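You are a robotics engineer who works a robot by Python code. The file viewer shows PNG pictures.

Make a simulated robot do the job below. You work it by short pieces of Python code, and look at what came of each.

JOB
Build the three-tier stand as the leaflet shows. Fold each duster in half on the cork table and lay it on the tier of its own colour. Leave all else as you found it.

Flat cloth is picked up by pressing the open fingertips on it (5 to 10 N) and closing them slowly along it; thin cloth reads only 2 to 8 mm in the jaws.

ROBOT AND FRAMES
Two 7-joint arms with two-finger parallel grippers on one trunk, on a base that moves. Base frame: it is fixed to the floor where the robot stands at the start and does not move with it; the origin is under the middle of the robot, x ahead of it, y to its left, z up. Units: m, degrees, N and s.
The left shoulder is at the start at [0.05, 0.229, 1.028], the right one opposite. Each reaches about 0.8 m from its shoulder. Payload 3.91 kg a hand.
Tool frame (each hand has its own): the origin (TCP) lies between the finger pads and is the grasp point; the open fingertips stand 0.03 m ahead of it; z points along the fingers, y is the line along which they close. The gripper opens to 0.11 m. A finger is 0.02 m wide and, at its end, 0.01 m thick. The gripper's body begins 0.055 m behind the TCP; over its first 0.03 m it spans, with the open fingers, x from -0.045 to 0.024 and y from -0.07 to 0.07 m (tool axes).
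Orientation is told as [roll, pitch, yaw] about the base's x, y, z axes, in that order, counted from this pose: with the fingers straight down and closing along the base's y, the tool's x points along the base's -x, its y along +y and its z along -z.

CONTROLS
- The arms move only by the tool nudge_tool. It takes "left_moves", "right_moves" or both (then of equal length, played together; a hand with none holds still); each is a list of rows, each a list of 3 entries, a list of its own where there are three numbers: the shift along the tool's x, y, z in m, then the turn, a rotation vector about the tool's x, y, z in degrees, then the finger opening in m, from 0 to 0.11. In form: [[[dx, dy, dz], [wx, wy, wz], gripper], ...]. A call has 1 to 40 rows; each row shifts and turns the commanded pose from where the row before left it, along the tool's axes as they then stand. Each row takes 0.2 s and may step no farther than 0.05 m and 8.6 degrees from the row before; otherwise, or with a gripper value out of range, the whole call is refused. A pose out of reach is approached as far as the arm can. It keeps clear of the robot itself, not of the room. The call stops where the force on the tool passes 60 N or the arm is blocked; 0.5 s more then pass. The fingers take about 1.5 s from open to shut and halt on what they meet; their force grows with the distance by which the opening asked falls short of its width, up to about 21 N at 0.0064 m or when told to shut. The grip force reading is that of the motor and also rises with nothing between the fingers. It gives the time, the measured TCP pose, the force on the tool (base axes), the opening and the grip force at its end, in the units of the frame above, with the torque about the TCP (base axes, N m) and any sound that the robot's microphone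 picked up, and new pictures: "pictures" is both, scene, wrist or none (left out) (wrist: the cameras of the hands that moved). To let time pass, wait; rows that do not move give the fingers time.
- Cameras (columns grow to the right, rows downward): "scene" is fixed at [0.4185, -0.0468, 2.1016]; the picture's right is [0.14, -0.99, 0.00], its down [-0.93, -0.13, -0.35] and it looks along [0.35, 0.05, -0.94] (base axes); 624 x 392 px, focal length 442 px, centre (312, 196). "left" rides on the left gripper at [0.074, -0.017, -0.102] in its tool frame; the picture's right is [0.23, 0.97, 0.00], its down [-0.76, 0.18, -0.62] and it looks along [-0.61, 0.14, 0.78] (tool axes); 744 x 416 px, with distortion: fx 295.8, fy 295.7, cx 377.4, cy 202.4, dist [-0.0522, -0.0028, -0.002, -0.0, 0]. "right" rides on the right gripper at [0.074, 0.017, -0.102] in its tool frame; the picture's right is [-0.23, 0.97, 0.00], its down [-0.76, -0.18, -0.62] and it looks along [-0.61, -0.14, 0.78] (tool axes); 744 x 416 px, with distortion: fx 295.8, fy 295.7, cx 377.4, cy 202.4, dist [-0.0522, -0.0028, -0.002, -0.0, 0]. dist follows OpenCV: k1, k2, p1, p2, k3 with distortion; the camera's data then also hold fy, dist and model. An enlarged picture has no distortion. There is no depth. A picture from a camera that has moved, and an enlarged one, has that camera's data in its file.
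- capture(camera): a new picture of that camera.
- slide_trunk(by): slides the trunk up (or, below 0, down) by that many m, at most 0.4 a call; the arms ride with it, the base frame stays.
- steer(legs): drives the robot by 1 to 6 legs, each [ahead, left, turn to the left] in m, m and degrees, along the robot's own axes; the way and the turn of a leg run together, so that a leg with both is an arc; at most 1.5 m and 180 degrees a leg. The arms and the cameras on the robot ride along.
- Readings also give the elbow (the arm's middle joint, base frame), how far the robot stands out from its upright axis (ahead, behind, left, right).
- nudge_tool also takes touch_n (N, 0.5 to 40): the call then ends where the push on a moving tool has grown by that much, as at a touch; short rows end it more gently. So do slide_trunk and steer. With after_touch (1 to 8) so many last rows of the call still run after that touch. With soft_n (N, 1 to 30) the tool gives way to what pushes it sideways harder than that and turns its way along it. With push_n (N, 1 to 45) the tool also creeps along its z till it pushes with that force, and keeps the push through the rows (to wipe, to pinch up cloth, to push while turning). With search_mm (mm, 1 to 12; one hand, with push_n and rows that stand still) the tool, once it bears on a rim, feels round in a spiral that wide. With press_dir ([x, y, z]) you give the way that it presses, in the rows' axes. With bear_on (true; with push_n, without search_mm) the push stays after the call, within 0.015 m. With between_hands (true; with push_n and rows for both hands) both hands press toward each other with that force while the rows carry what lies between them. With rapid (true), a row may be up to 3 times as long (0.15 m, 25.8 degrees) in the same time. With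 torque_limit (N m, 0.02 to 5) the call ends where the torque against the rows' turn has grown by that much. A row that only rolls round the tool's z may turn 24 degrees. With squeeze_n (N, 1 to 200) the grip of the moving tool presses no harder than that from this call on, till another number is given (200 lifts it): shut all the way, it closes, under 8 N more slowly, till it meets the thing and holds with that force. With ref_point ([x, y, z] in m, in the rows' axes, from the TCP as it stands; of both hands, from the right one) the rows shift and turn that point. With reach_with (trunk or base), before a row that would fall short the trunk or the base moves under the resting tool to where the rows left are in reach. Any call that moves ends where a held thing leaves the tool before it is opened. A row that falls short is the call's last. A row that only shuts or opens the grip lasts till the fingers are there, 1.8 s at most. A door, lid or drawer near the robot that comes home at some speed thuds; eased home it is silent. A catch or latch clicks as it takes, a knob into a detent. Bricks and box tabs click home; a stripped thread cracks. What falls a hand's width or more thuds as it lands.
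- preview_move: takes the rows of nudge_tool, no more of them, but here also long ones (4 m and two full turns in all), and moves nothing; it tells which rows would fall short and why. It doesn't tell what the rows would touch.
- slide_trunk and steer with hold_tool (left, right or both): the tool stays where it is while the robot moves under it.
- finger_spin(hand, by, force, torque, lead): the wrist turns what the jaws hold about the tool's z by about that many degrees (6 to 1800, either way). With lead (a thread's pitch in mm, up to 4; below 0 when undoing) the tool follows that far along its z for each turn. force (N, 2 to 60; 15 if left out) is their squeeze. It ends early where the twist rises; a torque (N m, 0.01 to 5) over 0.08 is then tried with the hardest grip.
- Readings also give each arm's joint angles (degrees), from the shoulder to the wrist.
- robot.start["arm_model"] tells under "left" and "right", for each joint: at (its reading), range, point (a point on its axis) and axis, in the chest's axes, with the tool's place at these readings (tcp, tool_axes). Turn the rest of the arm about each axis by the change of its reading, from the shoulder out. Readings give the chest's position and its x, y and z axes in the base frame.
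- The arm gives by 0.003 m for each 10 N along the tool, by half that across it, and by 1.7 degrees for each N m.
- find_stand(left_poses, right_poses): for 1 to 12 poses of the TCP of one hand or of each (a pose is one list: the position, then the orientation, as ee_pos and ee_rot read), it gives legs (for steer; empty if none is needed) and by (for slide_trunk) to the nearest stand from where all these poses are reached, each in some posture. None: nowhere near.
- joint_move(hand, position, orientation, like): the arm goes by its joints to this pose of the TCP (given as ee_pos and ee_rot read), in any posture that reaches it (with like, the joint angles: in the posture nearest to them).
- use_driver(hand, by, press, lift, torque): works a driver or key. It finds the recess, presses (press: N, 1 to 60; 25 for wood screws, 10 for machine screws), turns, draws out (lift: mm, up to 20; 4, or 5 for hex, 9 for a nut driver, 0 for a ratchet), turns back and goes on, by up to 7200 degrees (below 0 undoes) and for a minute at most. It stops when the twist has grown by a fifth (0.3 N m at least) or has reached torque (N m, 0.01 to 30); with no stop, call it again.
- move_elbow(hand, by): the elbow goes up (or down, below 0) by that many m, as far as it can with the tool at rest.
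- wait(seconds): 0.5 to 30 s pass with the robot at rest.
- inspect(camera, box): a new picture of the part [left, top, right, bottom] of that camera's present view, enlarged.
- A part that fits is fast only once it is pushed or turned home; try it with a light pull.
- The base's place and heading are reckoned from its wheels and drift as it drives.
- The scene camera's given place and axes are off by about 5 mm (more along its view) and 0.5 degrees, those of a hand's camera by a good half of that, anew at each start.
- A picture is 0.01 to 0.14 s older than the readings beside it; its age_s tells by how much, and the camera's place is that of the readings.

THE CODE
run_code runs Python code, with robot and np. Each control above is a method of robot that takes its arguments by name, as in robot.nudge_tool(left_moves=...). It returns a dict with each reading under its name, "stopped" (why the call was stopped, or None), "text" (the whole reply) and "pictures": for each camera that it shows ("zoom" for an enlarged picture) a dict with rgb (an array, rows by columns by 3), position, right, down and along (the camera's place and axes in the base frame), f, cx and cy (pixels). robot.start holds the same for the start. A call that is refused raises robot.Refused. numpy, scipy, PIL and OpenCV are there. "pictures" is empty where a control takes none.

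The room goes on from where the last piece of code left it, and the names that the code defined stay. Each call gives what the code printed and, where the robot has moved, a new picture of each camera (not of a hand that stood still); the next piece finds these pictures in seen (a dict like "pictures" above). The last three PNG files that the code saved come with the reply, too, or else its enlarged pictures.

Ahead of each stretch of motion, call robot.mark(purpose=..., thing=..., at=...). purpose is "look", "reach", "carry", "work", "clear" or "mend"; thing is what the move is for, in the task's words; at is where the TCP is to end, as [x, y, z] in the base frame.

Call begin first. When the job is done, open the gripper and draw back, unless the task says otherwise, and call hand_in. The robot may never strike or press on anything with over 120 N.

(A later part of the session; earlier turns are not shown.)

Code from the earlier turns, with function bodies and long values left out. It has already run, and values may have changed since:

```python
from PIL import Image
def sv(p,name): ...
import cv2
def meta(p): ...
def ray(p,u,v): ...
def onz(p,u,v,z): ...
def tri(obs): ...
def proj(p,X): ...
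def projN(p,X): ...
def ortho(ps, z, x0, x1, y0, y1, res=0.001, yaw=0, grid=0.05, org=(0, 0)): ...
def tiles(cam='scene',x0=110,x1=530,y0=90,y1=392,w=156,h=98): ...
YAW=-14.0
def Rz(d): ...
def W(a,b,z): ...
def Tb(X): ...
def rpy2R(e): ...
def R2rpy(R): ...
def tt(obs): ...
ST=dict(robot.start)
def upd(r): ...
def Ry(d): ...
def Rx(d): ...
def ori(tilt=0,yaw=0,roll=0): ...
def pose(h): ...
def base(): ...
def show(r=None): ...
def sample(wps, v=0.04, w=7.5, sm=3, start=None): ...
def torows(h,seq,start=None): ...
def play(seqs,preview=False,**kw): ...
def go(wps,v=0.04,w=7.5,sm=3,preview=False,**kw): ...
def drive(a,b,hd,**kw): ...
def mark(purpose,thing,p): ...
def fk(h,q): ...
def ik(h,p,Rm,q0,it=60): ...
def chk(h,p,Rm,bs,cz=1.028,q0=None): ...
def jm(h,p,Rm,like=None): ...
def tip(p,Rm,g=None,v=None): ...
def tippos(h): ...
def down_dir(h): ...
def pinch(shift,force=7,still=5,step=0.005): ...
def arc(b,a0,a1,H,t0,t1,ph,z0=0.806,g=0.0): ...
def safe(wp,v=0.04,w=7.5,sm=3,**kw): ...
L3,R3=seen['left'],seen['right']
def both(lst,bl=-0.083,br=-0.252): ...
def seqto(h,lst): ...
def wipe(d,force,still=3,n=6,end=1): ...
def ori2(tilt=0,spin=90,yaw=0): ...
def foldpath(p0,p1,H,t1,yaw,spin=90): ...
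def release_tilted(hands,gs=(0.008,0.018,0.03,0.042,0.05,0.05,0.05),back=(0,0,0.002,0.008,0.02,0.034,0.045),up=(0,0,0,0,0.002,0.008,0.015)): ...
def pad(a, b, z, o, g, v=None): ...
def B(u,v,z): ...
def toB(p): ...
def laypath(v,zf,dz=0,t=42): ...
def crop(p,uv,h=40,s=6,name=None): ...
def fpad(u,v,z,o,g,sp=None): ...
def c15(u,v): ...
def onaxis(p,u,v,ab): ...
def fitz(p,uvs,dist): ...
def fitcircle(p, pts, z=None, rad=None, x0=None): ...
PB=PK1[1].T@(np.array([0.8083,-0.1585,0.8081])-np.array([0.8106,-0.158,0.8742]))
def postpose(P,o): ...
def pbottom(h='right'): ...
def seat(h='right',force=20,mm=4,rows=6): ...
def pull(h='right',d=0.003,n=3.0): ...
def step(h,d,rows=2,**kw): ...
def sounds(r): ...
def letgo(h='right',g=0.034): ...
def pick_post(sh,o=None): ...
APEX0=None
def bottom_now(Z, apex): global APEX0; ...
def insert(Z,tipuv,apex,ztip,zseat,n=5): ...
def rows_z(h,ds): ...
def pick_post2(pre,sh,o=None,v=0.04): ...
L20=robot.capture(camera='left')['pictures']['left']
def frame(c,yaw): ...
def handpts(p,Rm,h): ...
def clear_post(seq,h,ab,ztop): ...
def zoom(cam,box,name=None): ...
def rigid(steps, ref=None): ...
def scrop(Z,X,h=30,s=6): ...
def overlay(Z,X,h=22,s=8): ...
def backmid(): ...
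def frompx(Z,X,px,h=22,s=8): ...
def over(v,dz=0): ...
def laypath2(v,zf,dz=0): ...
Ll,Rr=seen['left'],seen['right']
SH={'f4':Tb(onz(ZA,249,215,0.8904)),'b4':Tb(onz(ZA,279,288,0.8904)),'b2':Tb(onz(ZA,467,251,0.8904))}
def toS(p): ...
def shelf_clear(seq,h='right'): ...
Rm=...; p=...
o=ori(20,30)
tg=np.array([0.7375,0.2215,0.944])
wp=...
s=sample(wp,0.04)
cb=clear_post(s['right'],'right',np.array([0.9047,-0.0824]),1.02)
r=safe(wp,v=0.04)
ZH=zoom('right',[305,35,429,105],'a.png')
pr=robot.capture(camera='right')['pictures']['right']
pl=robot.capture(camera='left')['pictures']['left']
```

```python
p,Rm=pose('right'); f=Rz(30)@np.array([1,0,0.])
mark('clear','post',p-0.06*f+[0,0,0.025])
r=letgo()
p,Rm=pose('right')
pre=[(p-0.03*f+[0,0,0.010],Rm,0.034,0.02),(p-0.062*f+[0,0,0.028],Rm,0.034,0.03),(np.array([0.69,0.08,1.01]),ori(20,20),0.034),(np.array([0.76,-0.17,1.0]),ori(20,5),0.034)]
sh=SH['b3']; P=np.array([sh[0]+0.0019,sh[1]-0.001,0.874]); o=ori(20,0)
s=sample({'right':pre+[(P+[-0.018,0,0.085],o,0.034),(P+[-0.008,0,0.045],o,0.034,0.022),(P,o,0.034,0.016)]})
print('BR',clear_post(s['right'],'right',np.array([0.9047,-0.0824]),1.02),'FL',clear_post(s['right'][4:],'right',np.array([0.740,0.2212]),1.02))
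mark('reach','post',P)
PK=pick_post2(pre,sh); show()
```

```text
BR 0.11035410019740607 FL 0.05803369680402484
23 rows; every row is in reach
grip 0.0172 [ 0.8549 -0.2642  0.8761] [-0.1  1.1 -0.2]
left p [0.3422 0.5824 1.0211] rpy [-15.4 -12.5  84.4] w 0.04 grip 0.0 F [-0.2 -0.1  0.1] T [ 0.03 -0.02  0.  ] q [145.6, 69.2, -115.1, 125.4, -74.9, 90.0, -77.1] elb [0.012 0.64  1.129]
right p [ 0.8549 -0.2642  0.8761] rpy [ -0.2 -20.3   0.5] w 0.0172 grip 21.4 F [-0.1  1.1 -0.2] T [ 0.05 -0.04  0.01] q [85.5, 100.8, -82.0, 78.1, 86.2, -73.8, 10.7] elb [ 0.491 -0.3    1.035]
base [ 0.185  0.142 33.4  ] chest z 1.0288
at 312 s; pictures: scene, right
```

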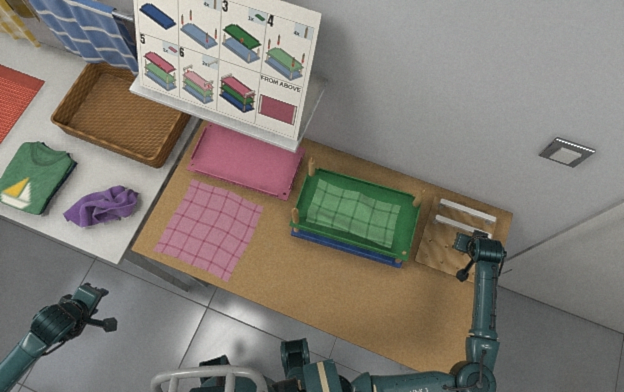

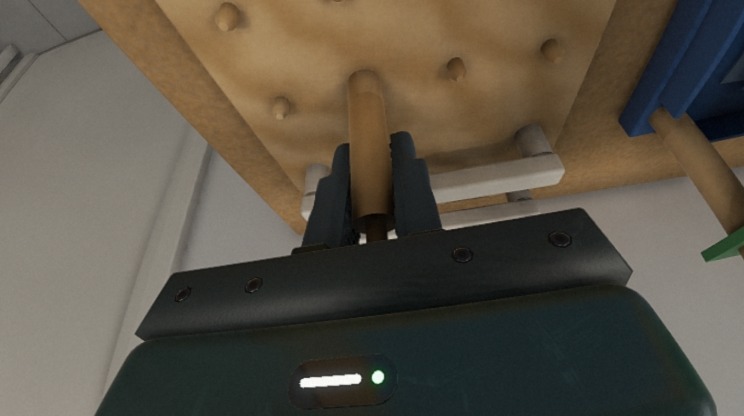

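```python
p,Rm=pose('right'); o=ori(20,0); Pb=p+Rm@PB
goal=np.array([0.758,-0.092,0.944])
mark('carry','post',postpose([0.758,-0.092,0.908],o)[0])
wp=[(p+[0,0,0.012],Rm,0.0,0.012),(p+[0,0,0.04],Rm,0.0,0.022),postpose([0.81,-0.215,0.93],o),postpose([0.766,-0.135,0.962],o),postpose([0.758,-0.095,0.956],o)+(0.025,),postpose(goal,o)+(0.012,)]
r=safe({'right':wp}); show(r)
ZH=zoom('right',[305,35,429,105],'a.png')
print(proj(ZH,W(0.758,-0.092,0.9238)), proj(ZH,W(*(pose('right')[0]+pose('right')[1]@APEX0))))
```

```text
12 rows; every row is in reach
t 315.0 stopped: None
left p [0.3422 0.5823 1.0211] rpy [-15.3 -12.5  84.4] w 0.04 grip 0.0 F [-0.1 -0.1  0.1] T [ 0.02 -0.01  0.  ] q [145.6, 69.2, -115.1, 125.4, -74.9, 90.0, -77.1] elb [0.012 0.64  1.129]
right p [ 0.761  -0.0905  1.0106] rpy [  0.  -19.8  -0.1] w 0.0172 grip 20.8 F [-0.1  0.1 -0.3] T [-0.   -0.03  0.01] q [89.4, 93.8, -58.3, 109.4, 85.3, -106.1, 45.8] elb [ 0.521 -0.283  1.039]
base [ 0.185  0.142 33.4  ] chest z 1.0288
  > right joints allow a turn about the tool's z of: [120.0, -210.0]
[344.939  197.0459] [365.334 245.185]
at 315 s; pictures: scene, right, a.png
```

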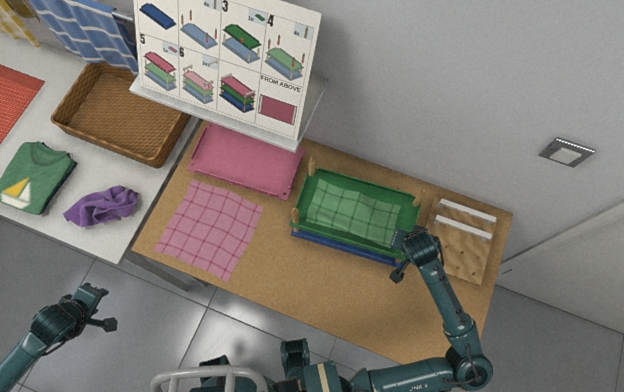

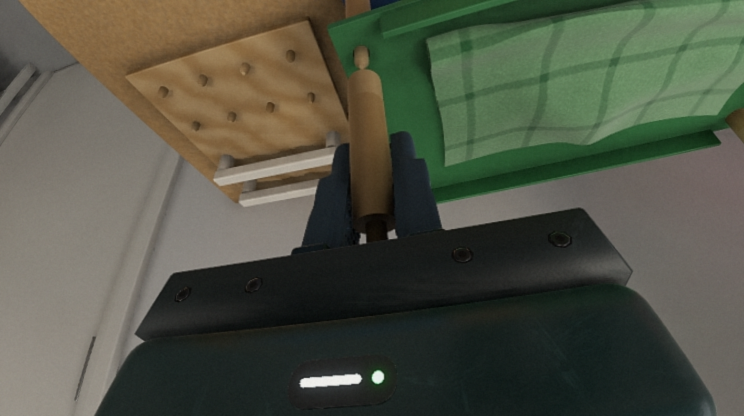

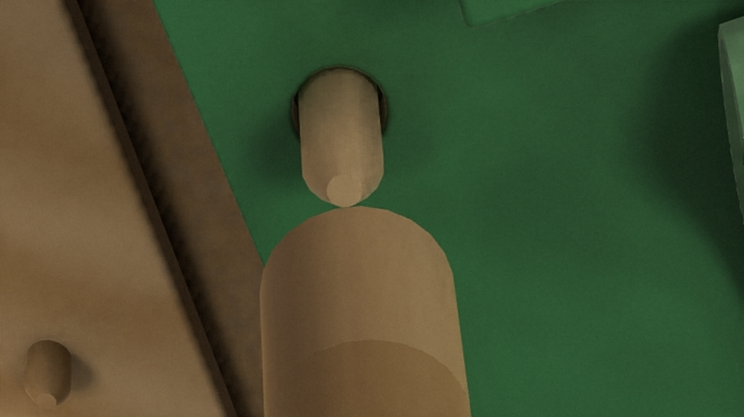

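```python
def bottom_now2(Z,apex,dz):
    p,Rm=pose('right'); nb=p+Rm@PB+[0,0,dz]
    ref=p+Rm@APEX0+[0,0,dz]; got=Tb(onz(Z,*apex,ref[2])); return nb+(got-ref)
print(bottom_now(ZH,(354,207)),bottom_now2(ZH,(354,207),-0.0019),Tb(onz(ZH,344,190,0.9238)))
_bn=bottom_now
bottom_now=lambda Z,a: bottom_now2(Z,a,-0.0015)
zb=insert(ZH,(344,190),(354,207),0.9238,0.9078,n=8)
bottom_now=_bn
show()
ZI=zoom('right',[305,35,429,105],'a.png')
```

```text
[ 0.7546 -0.0913  0.9445] [ 0.7558 -0.0916  0.9426] [ 0.7572 -0.0919  0.9238]
pin [ 0.7572 -0.0919  0.9238] bottom [ 0.7555 -0.0915  0.943 ] shift [ 0.0017 -0.0004]
bottom z 0.9089 (seat 0.9078) dev [ 0.0001 -0.0008] F [-0.1  0.3  2.7] stopped in row 9 (right hand): the force on the tool changed by as much as was asked; the commanded pose now lies on the row's line, as far along as the tool got []
left p [0.3419 0.5824 1.021 ] rpy [-15.4 -12.5  84.4] w 0.04 grip 0.0 F [-0.1  0.1  0.4] T [-0.01 -0.01  0.  ] q [145.6, 69.2, -115.1, 125.4, -74.9, 90.0, -77.1] elb [0.012 0.64  1.129]
right p [ 0.7628 -0.0917  0.9765] rpy [  0.1 -20.1  -0.2] w 0.017 grip 21.0 F [-0.1  0.3  2.7] T [-0.    0.01  0.  ] q [91.5, 97.0, -66.9, 112.2, 84.1, -99.2, 46.4] elb [ 0.507 -0.292  1.036]
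base [ 0.185  0.142 33.4  ] chest z 1.0286
at 318 s; pictures: scene, right, a.png
```

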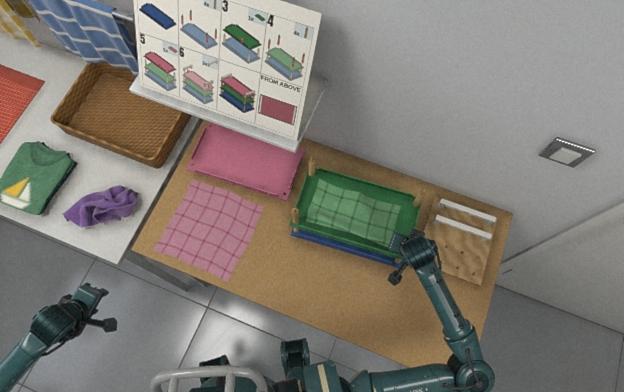

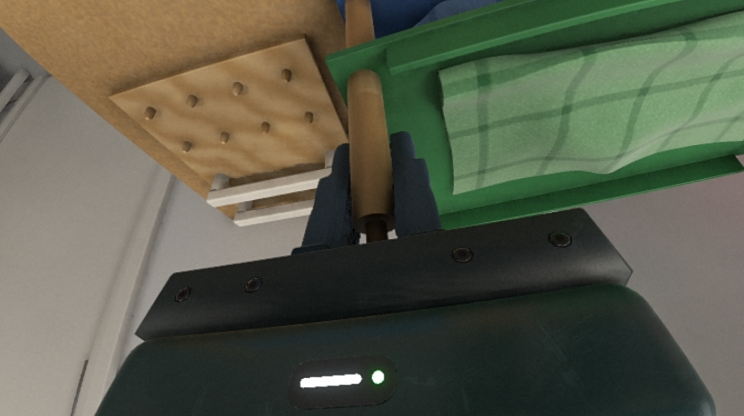

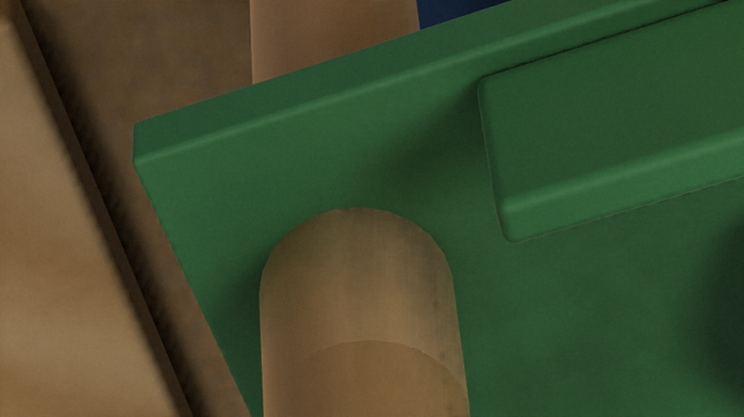

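```python
p,Rm=pose('right')
mark('clear','post',[0.675,-0.08,1.02])
r=letgo()
p,Rm=pose('right')
r=safe({'right':[(p+[-0.03,0,0.010],Rm,0.034,0.02),(np.array([0.675,-0.08,1.02]),ori2(14,14,0),0.034,0.035)]})
mark('reach','pink tray',[0.815,0.372,0.842])
r=drive(0.196,0.44,5); show(r)
PS=tiles()
im=ortho(PS,0.803,0.48,1.08,0.15,0.75,res=0.00075,yaw=YAW); Image.fromarray(im).save('a.png')
im=ortho(PS,1.015,0.65,1.0,-0.15,0.33,res=0.0006,yaw=YAW); Image.fromarray(im).save('b.png')
```

```text
6 rows; every row is in reach
t 323.1 stopped: None
left p [0.542  0.7537 1.0213] rpy [-15.3 -12.5  56.4] w 0.04 grip 0.1 F [ 0.  -0.2  0. ] T [ 0.04 -0.02  0.01] q [145.6, 69.2, -115.1, 125.4, -74.9, 90.0, -77.1] elb [0.277 0.961 1.129]
right p [0.5255 0.0135 1.0204] rpy [ -3.5 -13.3 -13.8] w 0.034 grip 0.1 F [ 0.   0.  -0.5] T [-0.02 -0.01  0.01] q [95.9, 97.4, -57.3, 121.5, 98.2, -115.9, 43.2] elb [ 0.273 -0.096  1.037]
base [0.198 0.437 5.2  ] chest z 1.0288
at 323 s; pictures: scene, right, left, a.png, b.png
```

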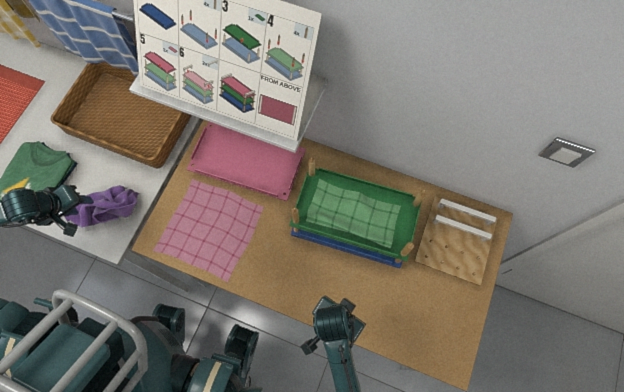

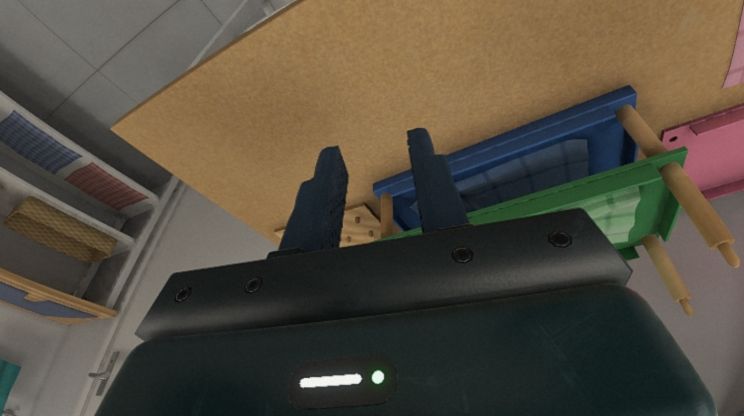

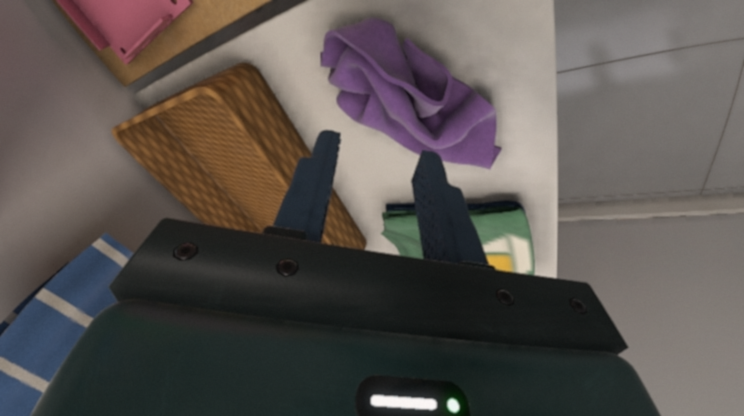

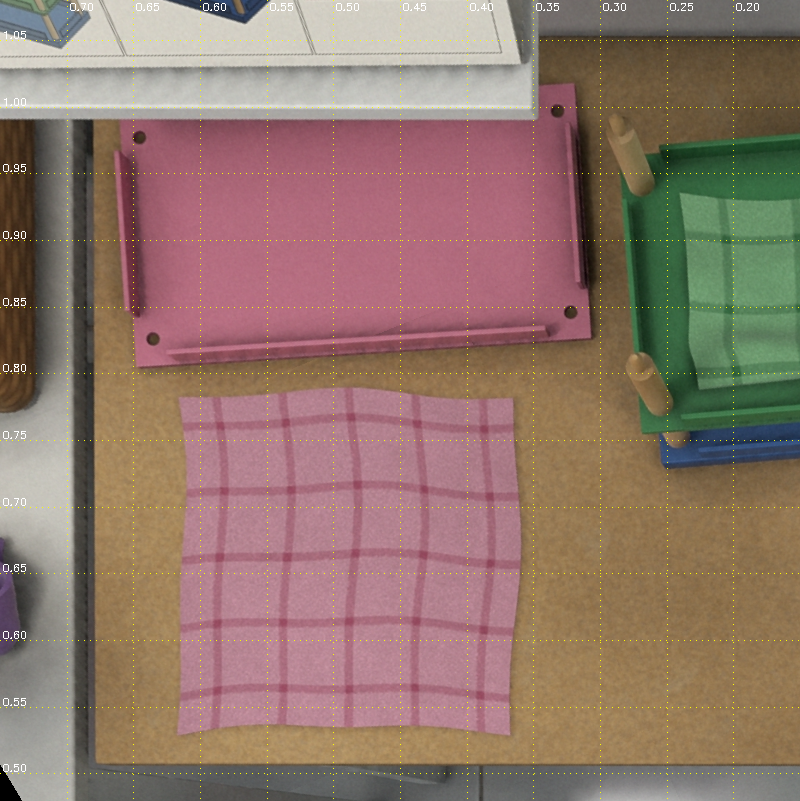

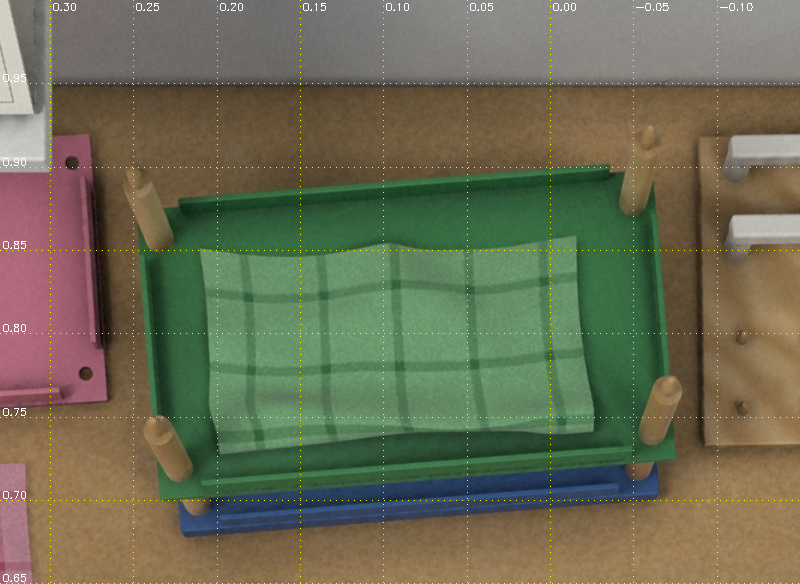

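```python
ZR1=zoom('right',[620,110,744,180],'a.png')
ZL1=zoom('left',[80,0,204,70],'b.png')
ZT=[zoom('scene',b) for b in ([270,145,374,210],[360,175,464,240],[260,190,364,255],[355,225,459,290])]
tips0={'BL':(0.897,0.248),'BR':(0.921,-0.059),'FL':(0.746,0.237),'FR':(0.771,-0.072)}
ims=[overlay(Z,(*tips0[k],1.015),h=22,s=8) for Z,k in zip(ZT,['BL','BR','FL','FR'])]
Image.fromarray(np.hstack(ims)).save('c.png'); print(ims[0].shape)
```

```text
(352, 352, 3)
at 323 s; pictures: a.png, b.png, c.png
```

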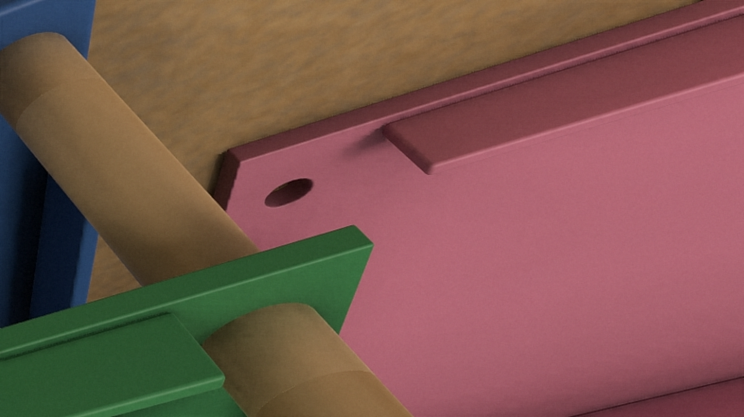

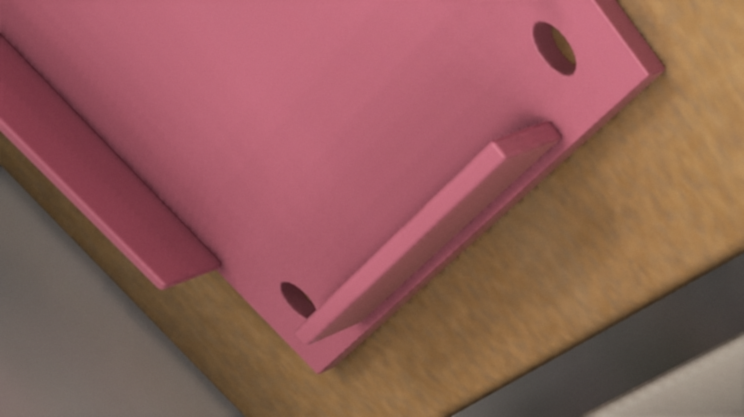

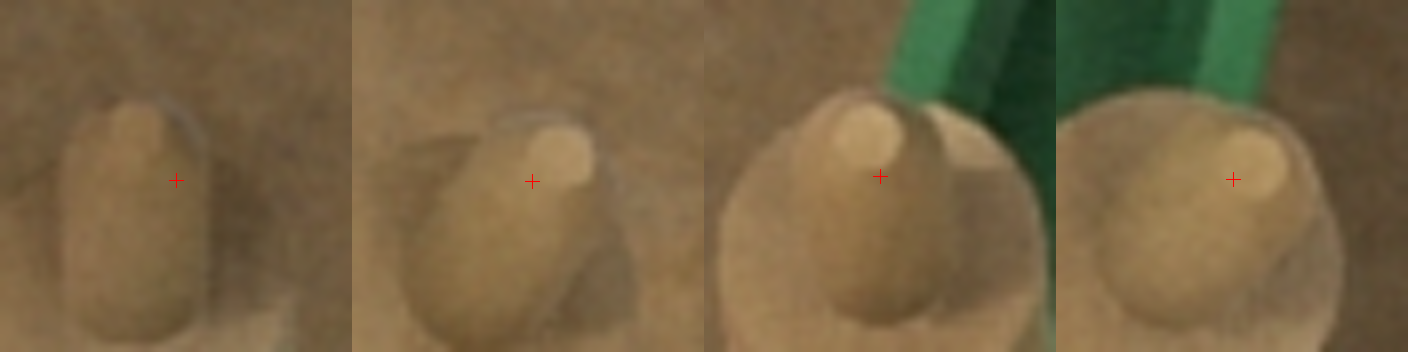

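```python
px={'BL':(137,133),'BR':(561-352,155),'FL':(868-704,137),'FR':(1253-1056,163)}
TIPUV={}
for Z,k in zip(ZT,['BL','BR','FL','FR']):
    uv=frompx(Z,(*tips0[k],1.015),px[k]); TIPUV[k]=(Z,uv)
for z in (1.01,1.015,1.02):
    T_={k:Tb(onz(Z,*uv,z)) for k,(Z,uv) in TIPUV.items()}
    print(z,{k:v[:2] for k,v in T_.items()})
    print('  long',np.linalg.norm(T_['BL']-T_['BR']),np.linalg.norm(T_['FL']-T_['FR']),'short',np.linalg.norm(T_['BL']-T_['FL']),np.linalg.norm(T_['BR']-T_['FR']))
for z in (0.803,0.806,0.809):
    print(z,'FR(right cam)',Tb(onz(ZR1,289,192,z)),'FL,BL(left cam)',Tb(onz(ZL1,555,48,z)),Tb(onz(ZL1,299,301,z)))
```

```text
1.01 {'BL': array([0.9012, 0.2521]), 'BR': array([ 0.9255, -0.0606]), 'FL': array([0.7494, 0.2393]), 'FR': array([ 0.7739, -0.0733])}
  long 0.31355459756276344 0.31361743680631543 short 0.15230295041858524 0.15210745781232615
1.015 {'BL': array([0.8989, 0.2512]), 'BR': array([ 0.9232, -0.06  ]), 'FL': array([0.7479, 0.2385]), 'FR': array([ 0.7723, -0.0727])}
  long 0.31211838192717 0.31218093333981534 short 0.1516053370509662 0.15141073988537349
1.02 {'BL': array([0.8967, 0.2503]), 'BR': array([ 0.9208, -0.0595]), 'FL': array([0.7463, 0.2377]), 'FR': array([ 0.7706, -0.0721])}
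  long 0.3106821662915766 0.3107444298733151 short 0.15090772368334718 0.15071402195842068
0.803 FR(right cam) [0.8396 0.3024 0.803 ] FL,BL(left cam) [0.8307 0.6188 0.803 ] [0.9855 0.6271 0.803 ]
0.806 FR(right cam) [0.8356 0.3    0.806 ] FL,BL(left cam) [0.8273 0.6195 0.806 ] [0.9805 0.6276 0.806 ]
0.809 FR(right cam) [0.8316 0.2975 0.809 ] FL,BL(left cam) [0.8238 0.6201 0.809 ] [0.9755 0.6282 0.809 ]
at 323 s; pictures: none, as the robot has not moved
```

```python
PF=frame((0.8165,0.462),3.3); o=ori2(0,90,3.3)
hr=PF(0,-0.097,0.86); hl=PF(0,0.097,0.86)
wp={'right':[(np.array([0.59,0.24,0.985]),ori2(5,45,0),0.036),(np.array([0.70,0.375,0.91]),o,0.036),tip(hr,o,0.036,0.03)],
    'left':[(np.array([0.60,0.67,0.985]),ori2(0,75,0),0.036),(np.array([0.70,0.58,0.91]),o,0.036),tip(hl,o,0.036,0.03)]}
s=sample(wp)
print('FL post',clear_post(s['right'],'right',np.array([0.743,0.222]),1.02),'BL',clear_post(s['right'],'right',np.array([0.889,0.232]),1.02))
print('shelf',shelf_clear(s['right']),shelf_clear(s['left'],'left'))
play(s,preview=True)
```

```text
FL post 0.05456849758317275 BL 0.07339339339301433
shelf 0.02699289905374994 0.028277084533621766
21 rows; every row is in reach
at 323 s; pictures: scene
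```

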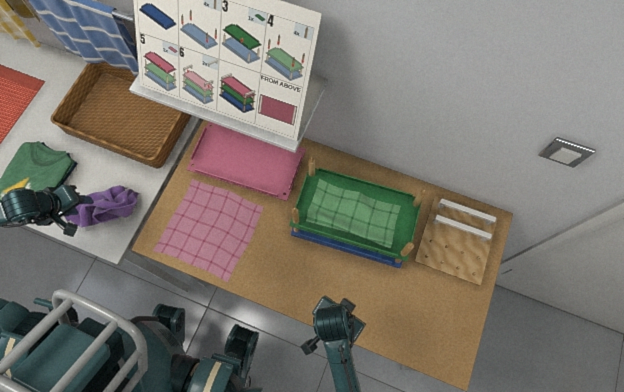

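```python
r=play(s); show(r)
CR=robot.capture(camera='right')['pictures']['right']; CL=robot.capture(camera='left')['pictures']['left']
im=ortho([CR],0.806,0.76,1.02,0.26,0.52,res=0.0004,yaw=YAW,grid=0.02); Image.fromarray(im).save('a.png')
im=ortho([CL],0.806,0.76,1.02,0.42,0.68,res=0.0004,yaw=YAW,grid=0.02); Image.fromarray(im).save('b.png')
```

```text
t 327.7 stopped: None
left p [0.8112 0.5593 0.8903] rpy [ 0.2 -0.1 93.5] w 0.037 grip 0.1 F [-0.3  0.3  0. ] T [-0.04 -0.07  0.01] q [101.9, -3.3, -116.9, 29.7, -60.2, 87.7, -62.6] elb [0.531 0.665 1.084]
right p [0.8213 0.3655 0.8897] rpy [-0.1 -0.1 93.3] w 0.034 grip 0.0 F [ 0.   0.  -0.3] T [-0.    0.01  0.  ] q [91.8, 13.2, -81.4, 47.2, 85.2, -97.6, -54.1] elb [0.578 0.192 1.041]
base [0.198 0.437 5.2  ] chest z 1.0287
  > left joints allow a turn about the tool's z of: [110.0, -240.0]
  > right joints allow a turn about the tool's z of: [220.0, -110.0]
at 328 s; pictures: scene, right, left, a.png, b.png
```

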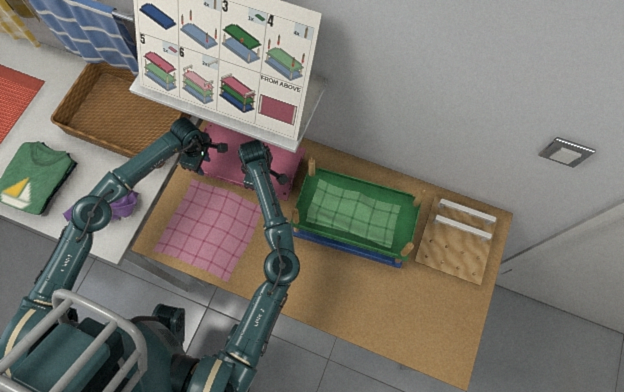

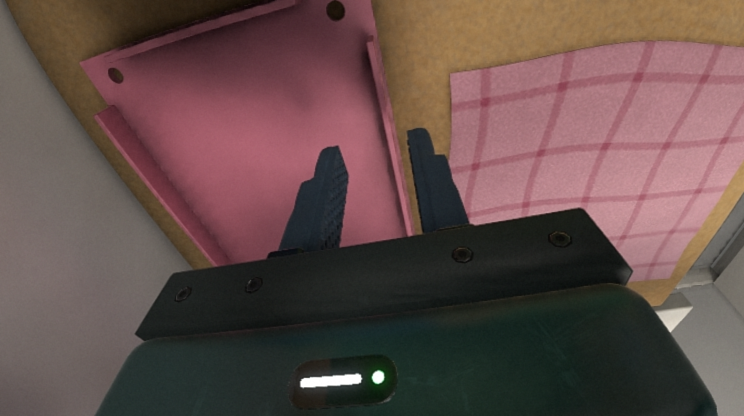

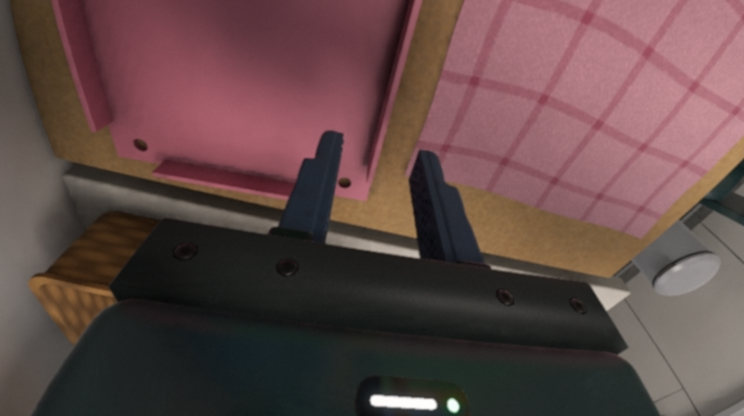

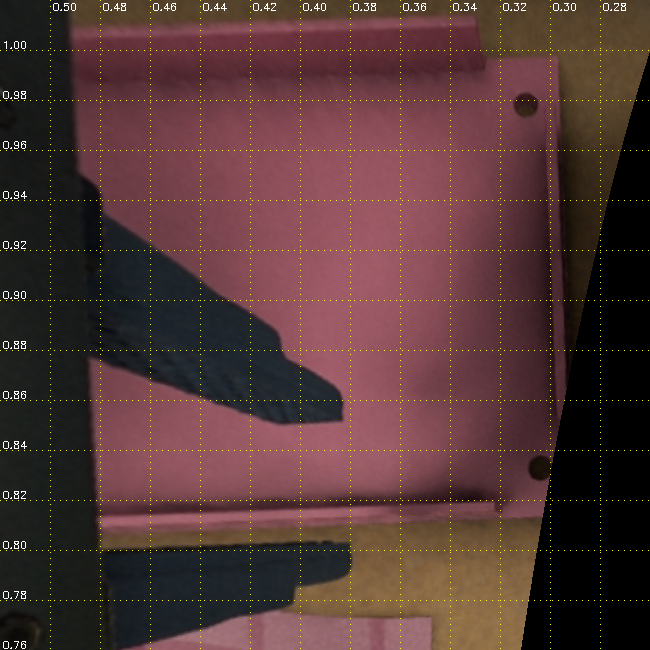

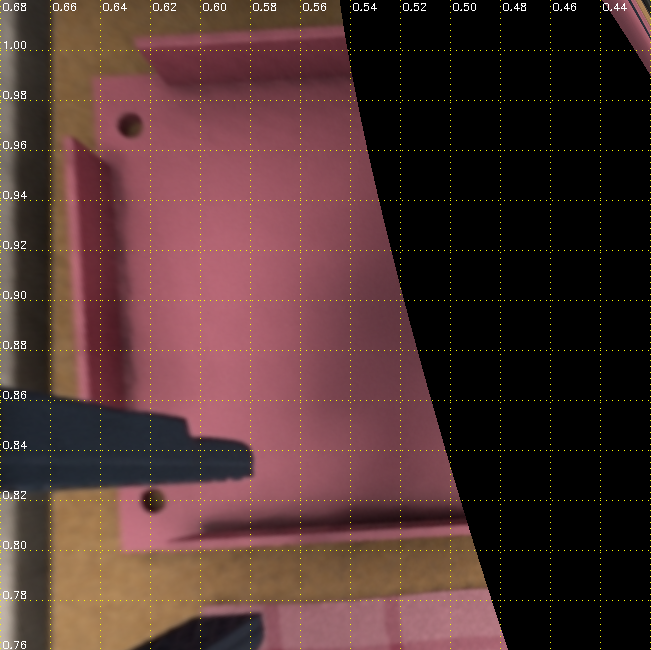

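```python
print(fitz(CR,[(335,10),(116,75)],0.151)); print(fitz(CL,[(344,183),(141,145)],0.151))
o=ori2(0,90,3.0)
gr=np.array([0.8167,0.3645,0.8125]); gl=np.array([0.8067,0.5585,0.8115])
r=safe({'right':[tip(gr+[0,0,0.025],o,0.034,0.02),tip(gr,o,0.034,0.012)],'left':[tip(gl+[0,0,0.025],o,0.034,0.02),tip(gl,o,0.034,0.012)]})
print(tippos('left'),tippos('right'),Tb(ST['left_ft_force']).round(1),Tb(ST['right_ft_force']).round(1))
r=play({h:[(pose(h)[0],pose(h)[1],0.0)] for h in('left','right')}); show(r)
```

```text
(np.float64(0.7977999999999981), [array([0.8341, 0.3044, 0.7978]), array([0.985 , 0.3107, 0.7978])])
(np.float64(0.8044999999999973), [array([0.8197, 0.6205, 0.8045]), array([0.9704, 0.6294, 0.8045])])
6 rows; every row is in reach
[0.8062 0.5586 0.8111] [0.8169 0.3648 0.813 ] [-0.1  0.2  0. ] [-0.1 -0.   0.1]
t 330.2 stopped: None
left p [0.8065 0.5585 0.8413] rpy [-0.3 -0.1 93.3] w 0.0038 grip 20.9 F [0.  0.  0.1] T [-0.02 -0.06  0.21] q [99.0, -0.6, -117.9, 36.6, -62.2, 81.2, -59.2] elb [0.533 0.679 1.067]
right p [0.8167 0.3649 0.8429] rpy [ 0.3  0.1 93. ] w 0.0038 grip 21.4 F [-1.6 -0.1 -0.1] T [-0.    0.01 -0.07] q [88.2, 14.6, -84.4, 50.0, 85.5, -93.1, -52.4] elb [0.577 0.185 1.02 ]
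base [0.198 0.437 5.2  ] chest z 1.0276
  > left joints allow a turn about the tool's z of: [110.0, -230.0]
  > right joints allow a turn about the tool's z of: [220.0, -120.0]
at 330 s; pictures: scene, right, left
```

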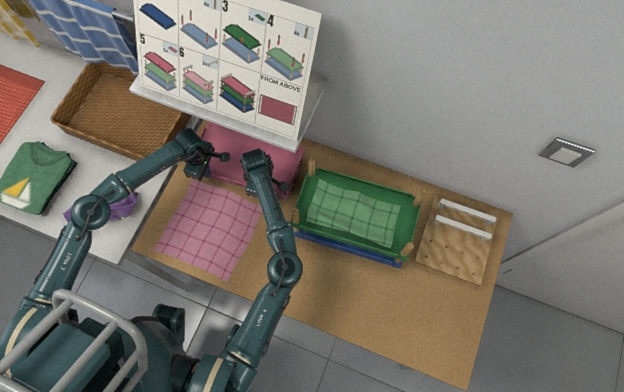

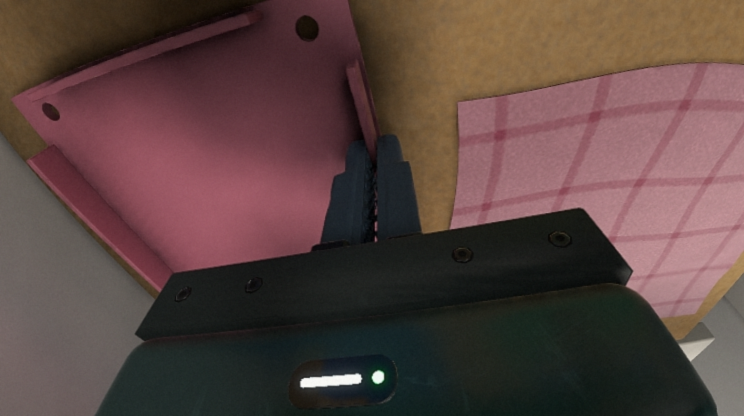

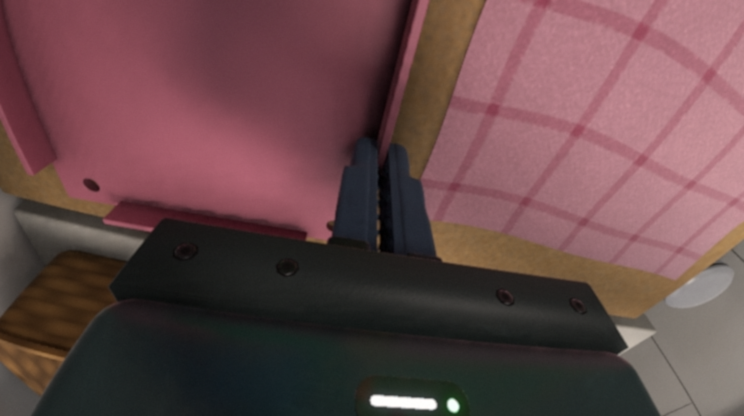

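```python
cands=[]
for k,v in list(globals().items()):
    items=[(k,v)] if isinstance(v,dict) and 'rgb' in v else ([(k+'.'+str(k2),v2) for k2,v2 in v.items() if isinstance(v2,dict) and 'rgb' in v2] if isinstance(v,dict) else [])
    for n,pic in items:
        try:
            c=Tb(pic['position'])
            if c[2]>1.2: continue
            ok=[]
            for X in ((0.95,0.3,1.1),(0.95,0.65,1.1),(1.04,0.3,1.05),(1.04,0.65,1.05)):
                Xw=W(*X); uv=proj(pic,Xw); 
                ok.append(bool((Xw-np.array(pic['position']))@np.array(pic['along'])>0.05 and 0<uv[0]<744 and 0<uv[1]<416))
            if any(ok): print(n,c.round(2),ok,[proj(pic,W(*X)).round() for X in((0.95,0.3,1.1),(0.95,0.65,1.1))]); cands.append(pic)
        except Exception as e: pass
print(len(cands))
```

```text
seen.right [0.8  0.29 0.95] [False, True, False, False] [array([707., -86.]), array([393., 117.])]
P0.right [ 0.34 -0.24  1.1 ] [False, True, False, False] [array([692., 489.]), array([733., 397.])]
R [ 0.34 -0.24  1.1 ] [False, True, False, False] [array([692., 489.]), array([733., 397.])]
P1.right [ 0.47 -0.46  1.1 ] [False, False, True, False] [array([-1269.,  -274.]), array([-35528.,  -5264.])]
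R1 [ 0.47 -0.46  1.1 ] [False, False, True, False] [array([-1269.,  -274.]), array([-35528.,  -5264.])]
R2p [ 0.59 -0.26  1.1 ] [False, False, True, False] [array([-1251.,  -259.]), array([-105756.,  -12047.])]
L2 [ 0.67 -0.09  0.93] [True, True, False, False] [array([525., 376.]), array([125.,  24.])]
L3 [ 0.4 -0.1  0.8] [True, True, True, True] [array([501., 276.]), array([622., 293.])]
R3 [ 0.4  -0.23  0.8 ] [True, False, True, False] [array([697., 203.]), array([818., 173.])]
ZR3 [ 0.4  -0.23  0.8 ] [True, False, False, False] [array([399.,  82.]), array([943.,  -3.])]
ZL3 [ 0.4 -0.1  0.8] [False, True, False, True] [array([-139.,   71.]), array([221., 127.])]
R5 [ 0.39 -0.26  0.97] [False, False, False, True] [array([778., 372.]), array([-83.,  89.])]
L6 [0.77 0.18 0.96] [False, True, False, False] [array([-285.,  728.]), array([318., 293.])]
R6 [ 0.73 -0.02  0.96] [True, False, False, False] [array([387., 166.]), array([354., 635.])]
L7 [0.75 0.18 0.94] [False, False, False, True] [array([309., 245.]), array([ 631., -182.])]
pr [0.64 0.19 1.05] [False, True, True, True] [array([401., 451.]), array([649., 396.])]
R9 [ 0.46 -0.01  0.96] [True, True, True, True] [array([161., 319.]), array([267., 402.])]
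L9 [0.5  0.2  0.98] [False, True, False, True] [array([-51.,  78.]), array([ 54., 307.])]
L10 [0.73 0.03 1.05] [True, False, True, False] [array([490., 116.]), array([112., 542.])]
L13 [0.8  0.11 1.06] [True, False, True, True] [array([ 55., 315.]), array([174., 431.])]
R13 [ 0.79 -0.08  1.04] [False, False, True, False] [array([295., 443.]), array([361., 472.])]
R14 [ 0.65 -0.1   1.05] [False, False, True, False] [array([453., 470.]), array([569., 482.])]
R15 [ 0.65 -0.1   1.05] [False, False, True, False] [array([457., 472.]), array([573., 483.])]
R16 [ 0.83 -0.09  0.96] [True, False, False, False] [array([356., 366.]), array([376., 636.])]
L20 [0.39 0.64 1.04] [True, True, True, True] [array([ 76., 284.]), array([296., 317.])]
R20 [0.47 0.08 1.03] [True, False, True, False] [array([603., 314.]), array([810., 262.])]
Ll [0.66 0.09 1.15] [True, True, True, True] [array([124., 159.]), array([181., 326.])]
pl [0.32 0.49 1.11] [False, True, False, False] [array([-395182., -204472.]), array([ 40., 158.])]
28
at 330 s; pictures: none, as the robot has not moved
```

```python
def drawpts(pic,name):
    im=np.ascontiguousarray(np.asarray(pic['rgb']).astype(np.uint8)).copy()
    for X in ((0.92,0.3,1.08),(0.92,0.63,1.08),(1.045,0.255,1.15),(0.825,0.255,1.15),(1.045,0.68,1.15),(0.825,0.68,1.15)):
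        uv=proj(pic,W(*X))
        if np.abs(uv).max()<3000: cv2.drawMarker(im,(int(uv[0]),int(uv[1])),(255,0,0),cv2.MARKER_CROSS,10,1)
    Image.fromarray(im).save(name)
drawpts(L3,'a.png'); drawpts(L20,'b.png'); drawpts(Ll,'c.png')
```

```text
at 330 s; pictures: a.png, b.png, c.png
```

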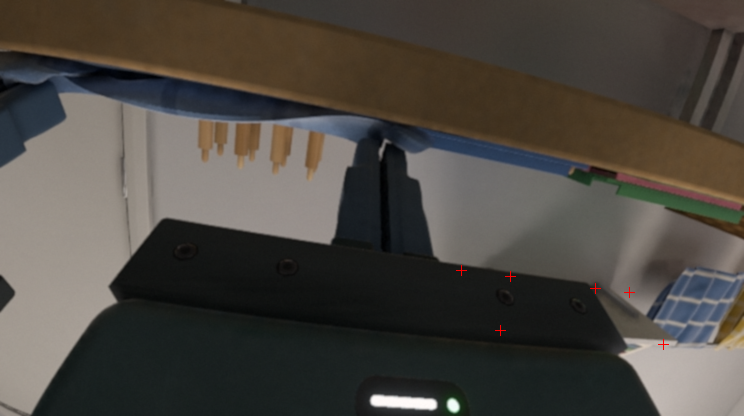

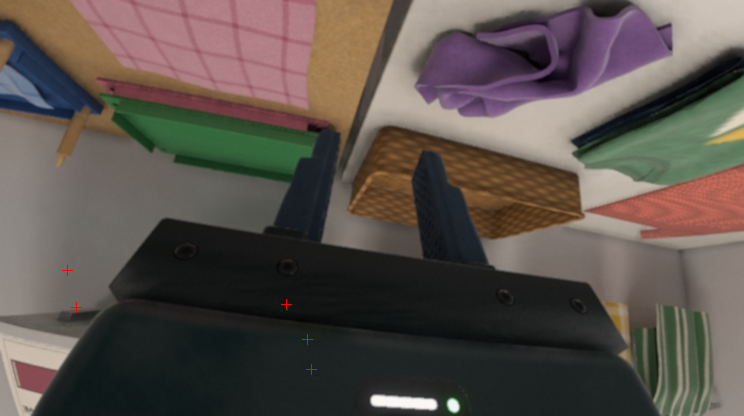

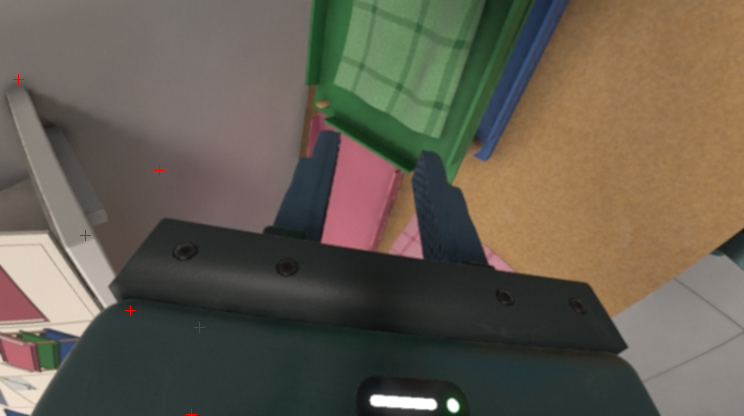

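```python
mark('carry','pink tray',[0.738,-0.027,1.044])
wp=rigid([([0,0,0.012],0,-0.5,0,0.012),([-0.02,0,0.03],0,-0.7,0,0.025),([-0.078,0,0.06],0,-0.7,0,0.035),([-0.08,0,0.15],0,-0.7,0,0.04),([-0.078,0,0.2525],0,-0.7,0,0.04)])
s=sample(wp)
print('shelf',shelf_clear(s['right']),shelf_clear(s['left'],'left'),'FL post',clear_post(s['right'],'right',np.array([0.745,0.222]),1.026))
r=safe(wp); show(r)
```

```text
shelf 0.012563009680708781 0.023146596032982858 FL post 0.049671913804466054
11 rows; every row is in reach
t 332.9 stopped: None
left p [0.7288 0.5586 1.0934] rpy [-0.5  0.2 93. ] w 0.0038 grip 20.9 F [ 0.5 -3.7 -3. ] T [0.  0.1 0.2] q [126.2, 5.8, -111.4, 47.8, -52.5, 102.1, -53.1] elb [0.477 0.707 1.206]
right p [0.7376 0.366  1.0951] rpy [-0.2 -0.4 93.2] w 0.0038 grip 20.4 F [-1.1  4.1 -1.5] T [ 0.06  0.18 -0.11] q [119.4, 17.3, -92.6, 57.3, 111.1, -109.6, -44.7] elb [0.537 0.168 1.176]
base [0.198 0.437 5.2  ] chest z 1.0286
  > left joints allow a turn about the tool's z of: [120.0, -230.0]
  > right joints allow a turn about the tool's z of: [230.0, -130.0]
at 333 s; pictures: scene, right, left
```

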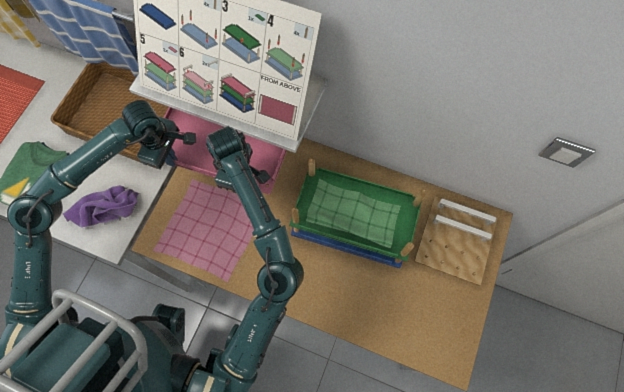

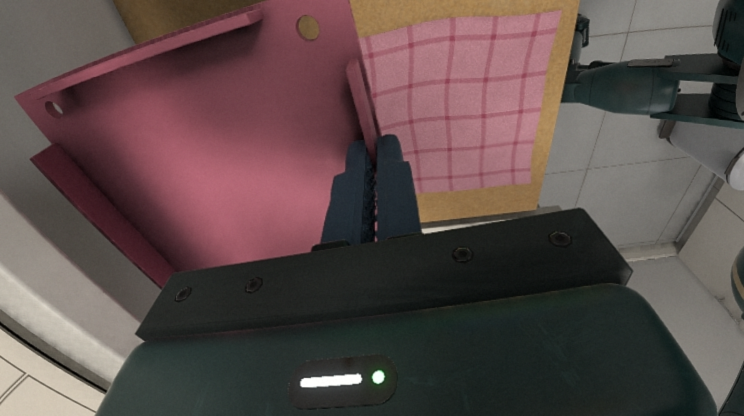

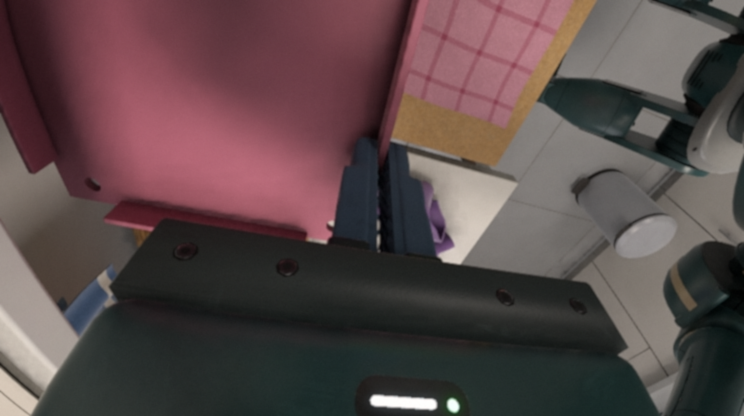

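```python
r=drive(0.198,0.034,6.05); show(r)
ZA=zoom('scene',[270,125,374,190],'a.png'); ZB=zoom('scene',[370,160,474,225],'b.png')
```

```text
t 337.0 stopped: None
left p [0.7275 0.1643 1.0932] rpy [-0.5  0.3 93.8] w 0.0038 grip 21.7 F [ 0.5 -4.  -2.5] T [0.01 0.09 0.22] q [126.2, 5.8, -111.4, 47.8, -52.4, 102.1, -53.1] elb [0.474 0.31  1.206]
right p [ 0.7387 -0.0281  1.0953] rpy [-0.2 -0.3 94. ] w 0.0038 grip 21.2 F [-0.8  4.2 -1.7] T [ 0.08  0.24 -0.12] q [119.4, 17.2, -92.6, 57.2, 111.1, -109.6, -44.7] elb [ 0.542 -0.229  1.176]
base [0.197 0.04  6.2  ] chest z 1.0287
at 337 s; pictures: scene, right, left, a.png, b.png
```

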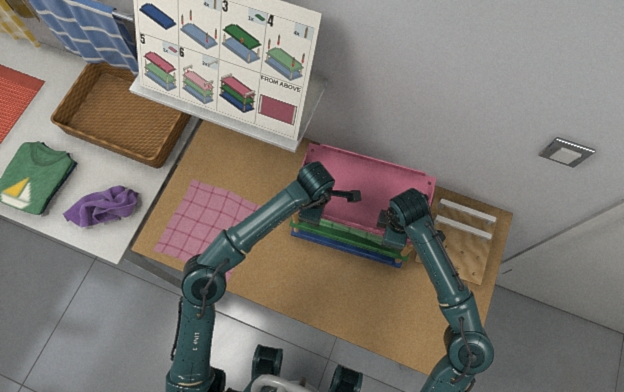

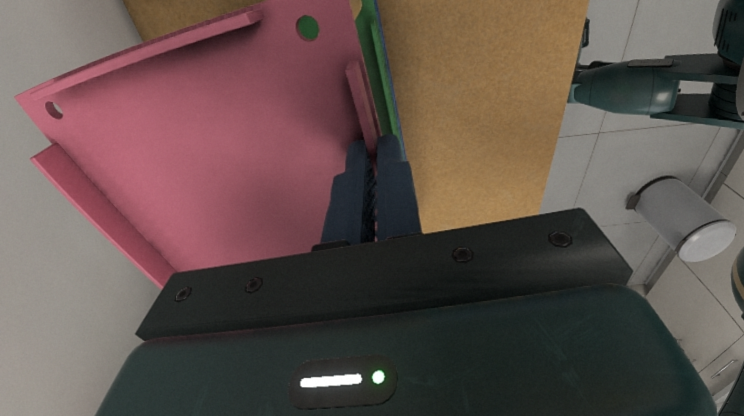

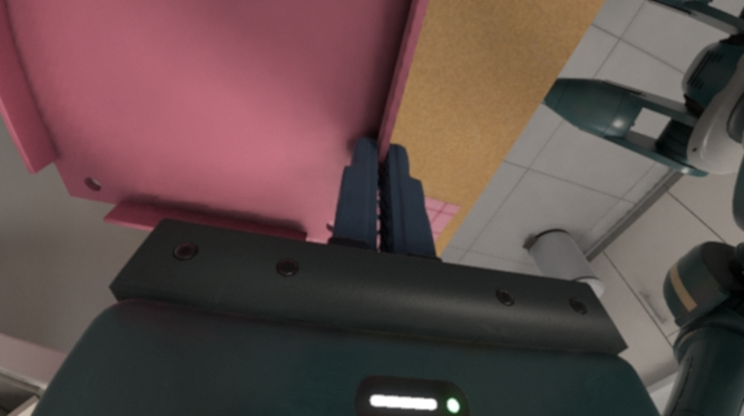

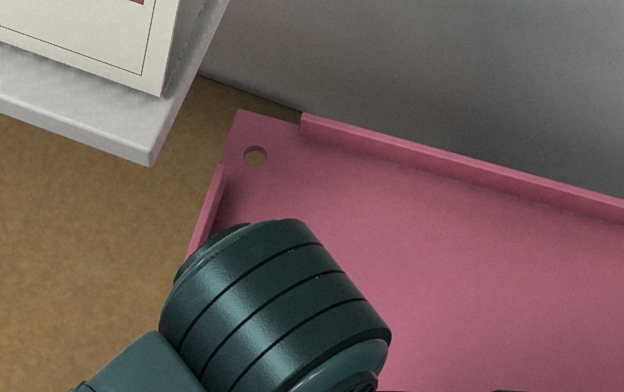

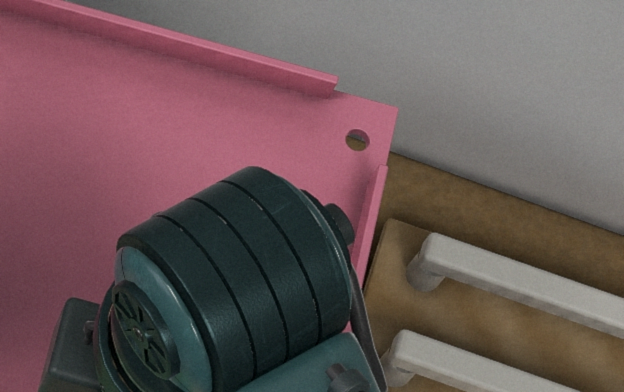

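```python
def crop2(Z,uv,h=22,s=8):
    return crop(Z,np.array(uv,float),h,s)
Image.fromarray(np.hstack([crop2(ZA,(255,156)),crop2(ZB,(357,140))])).save('a.png')
ZC=zoom('right',[270,0,394,70],'b.png')
```

```text
at 337 s; pictures: a.png, b.png
```

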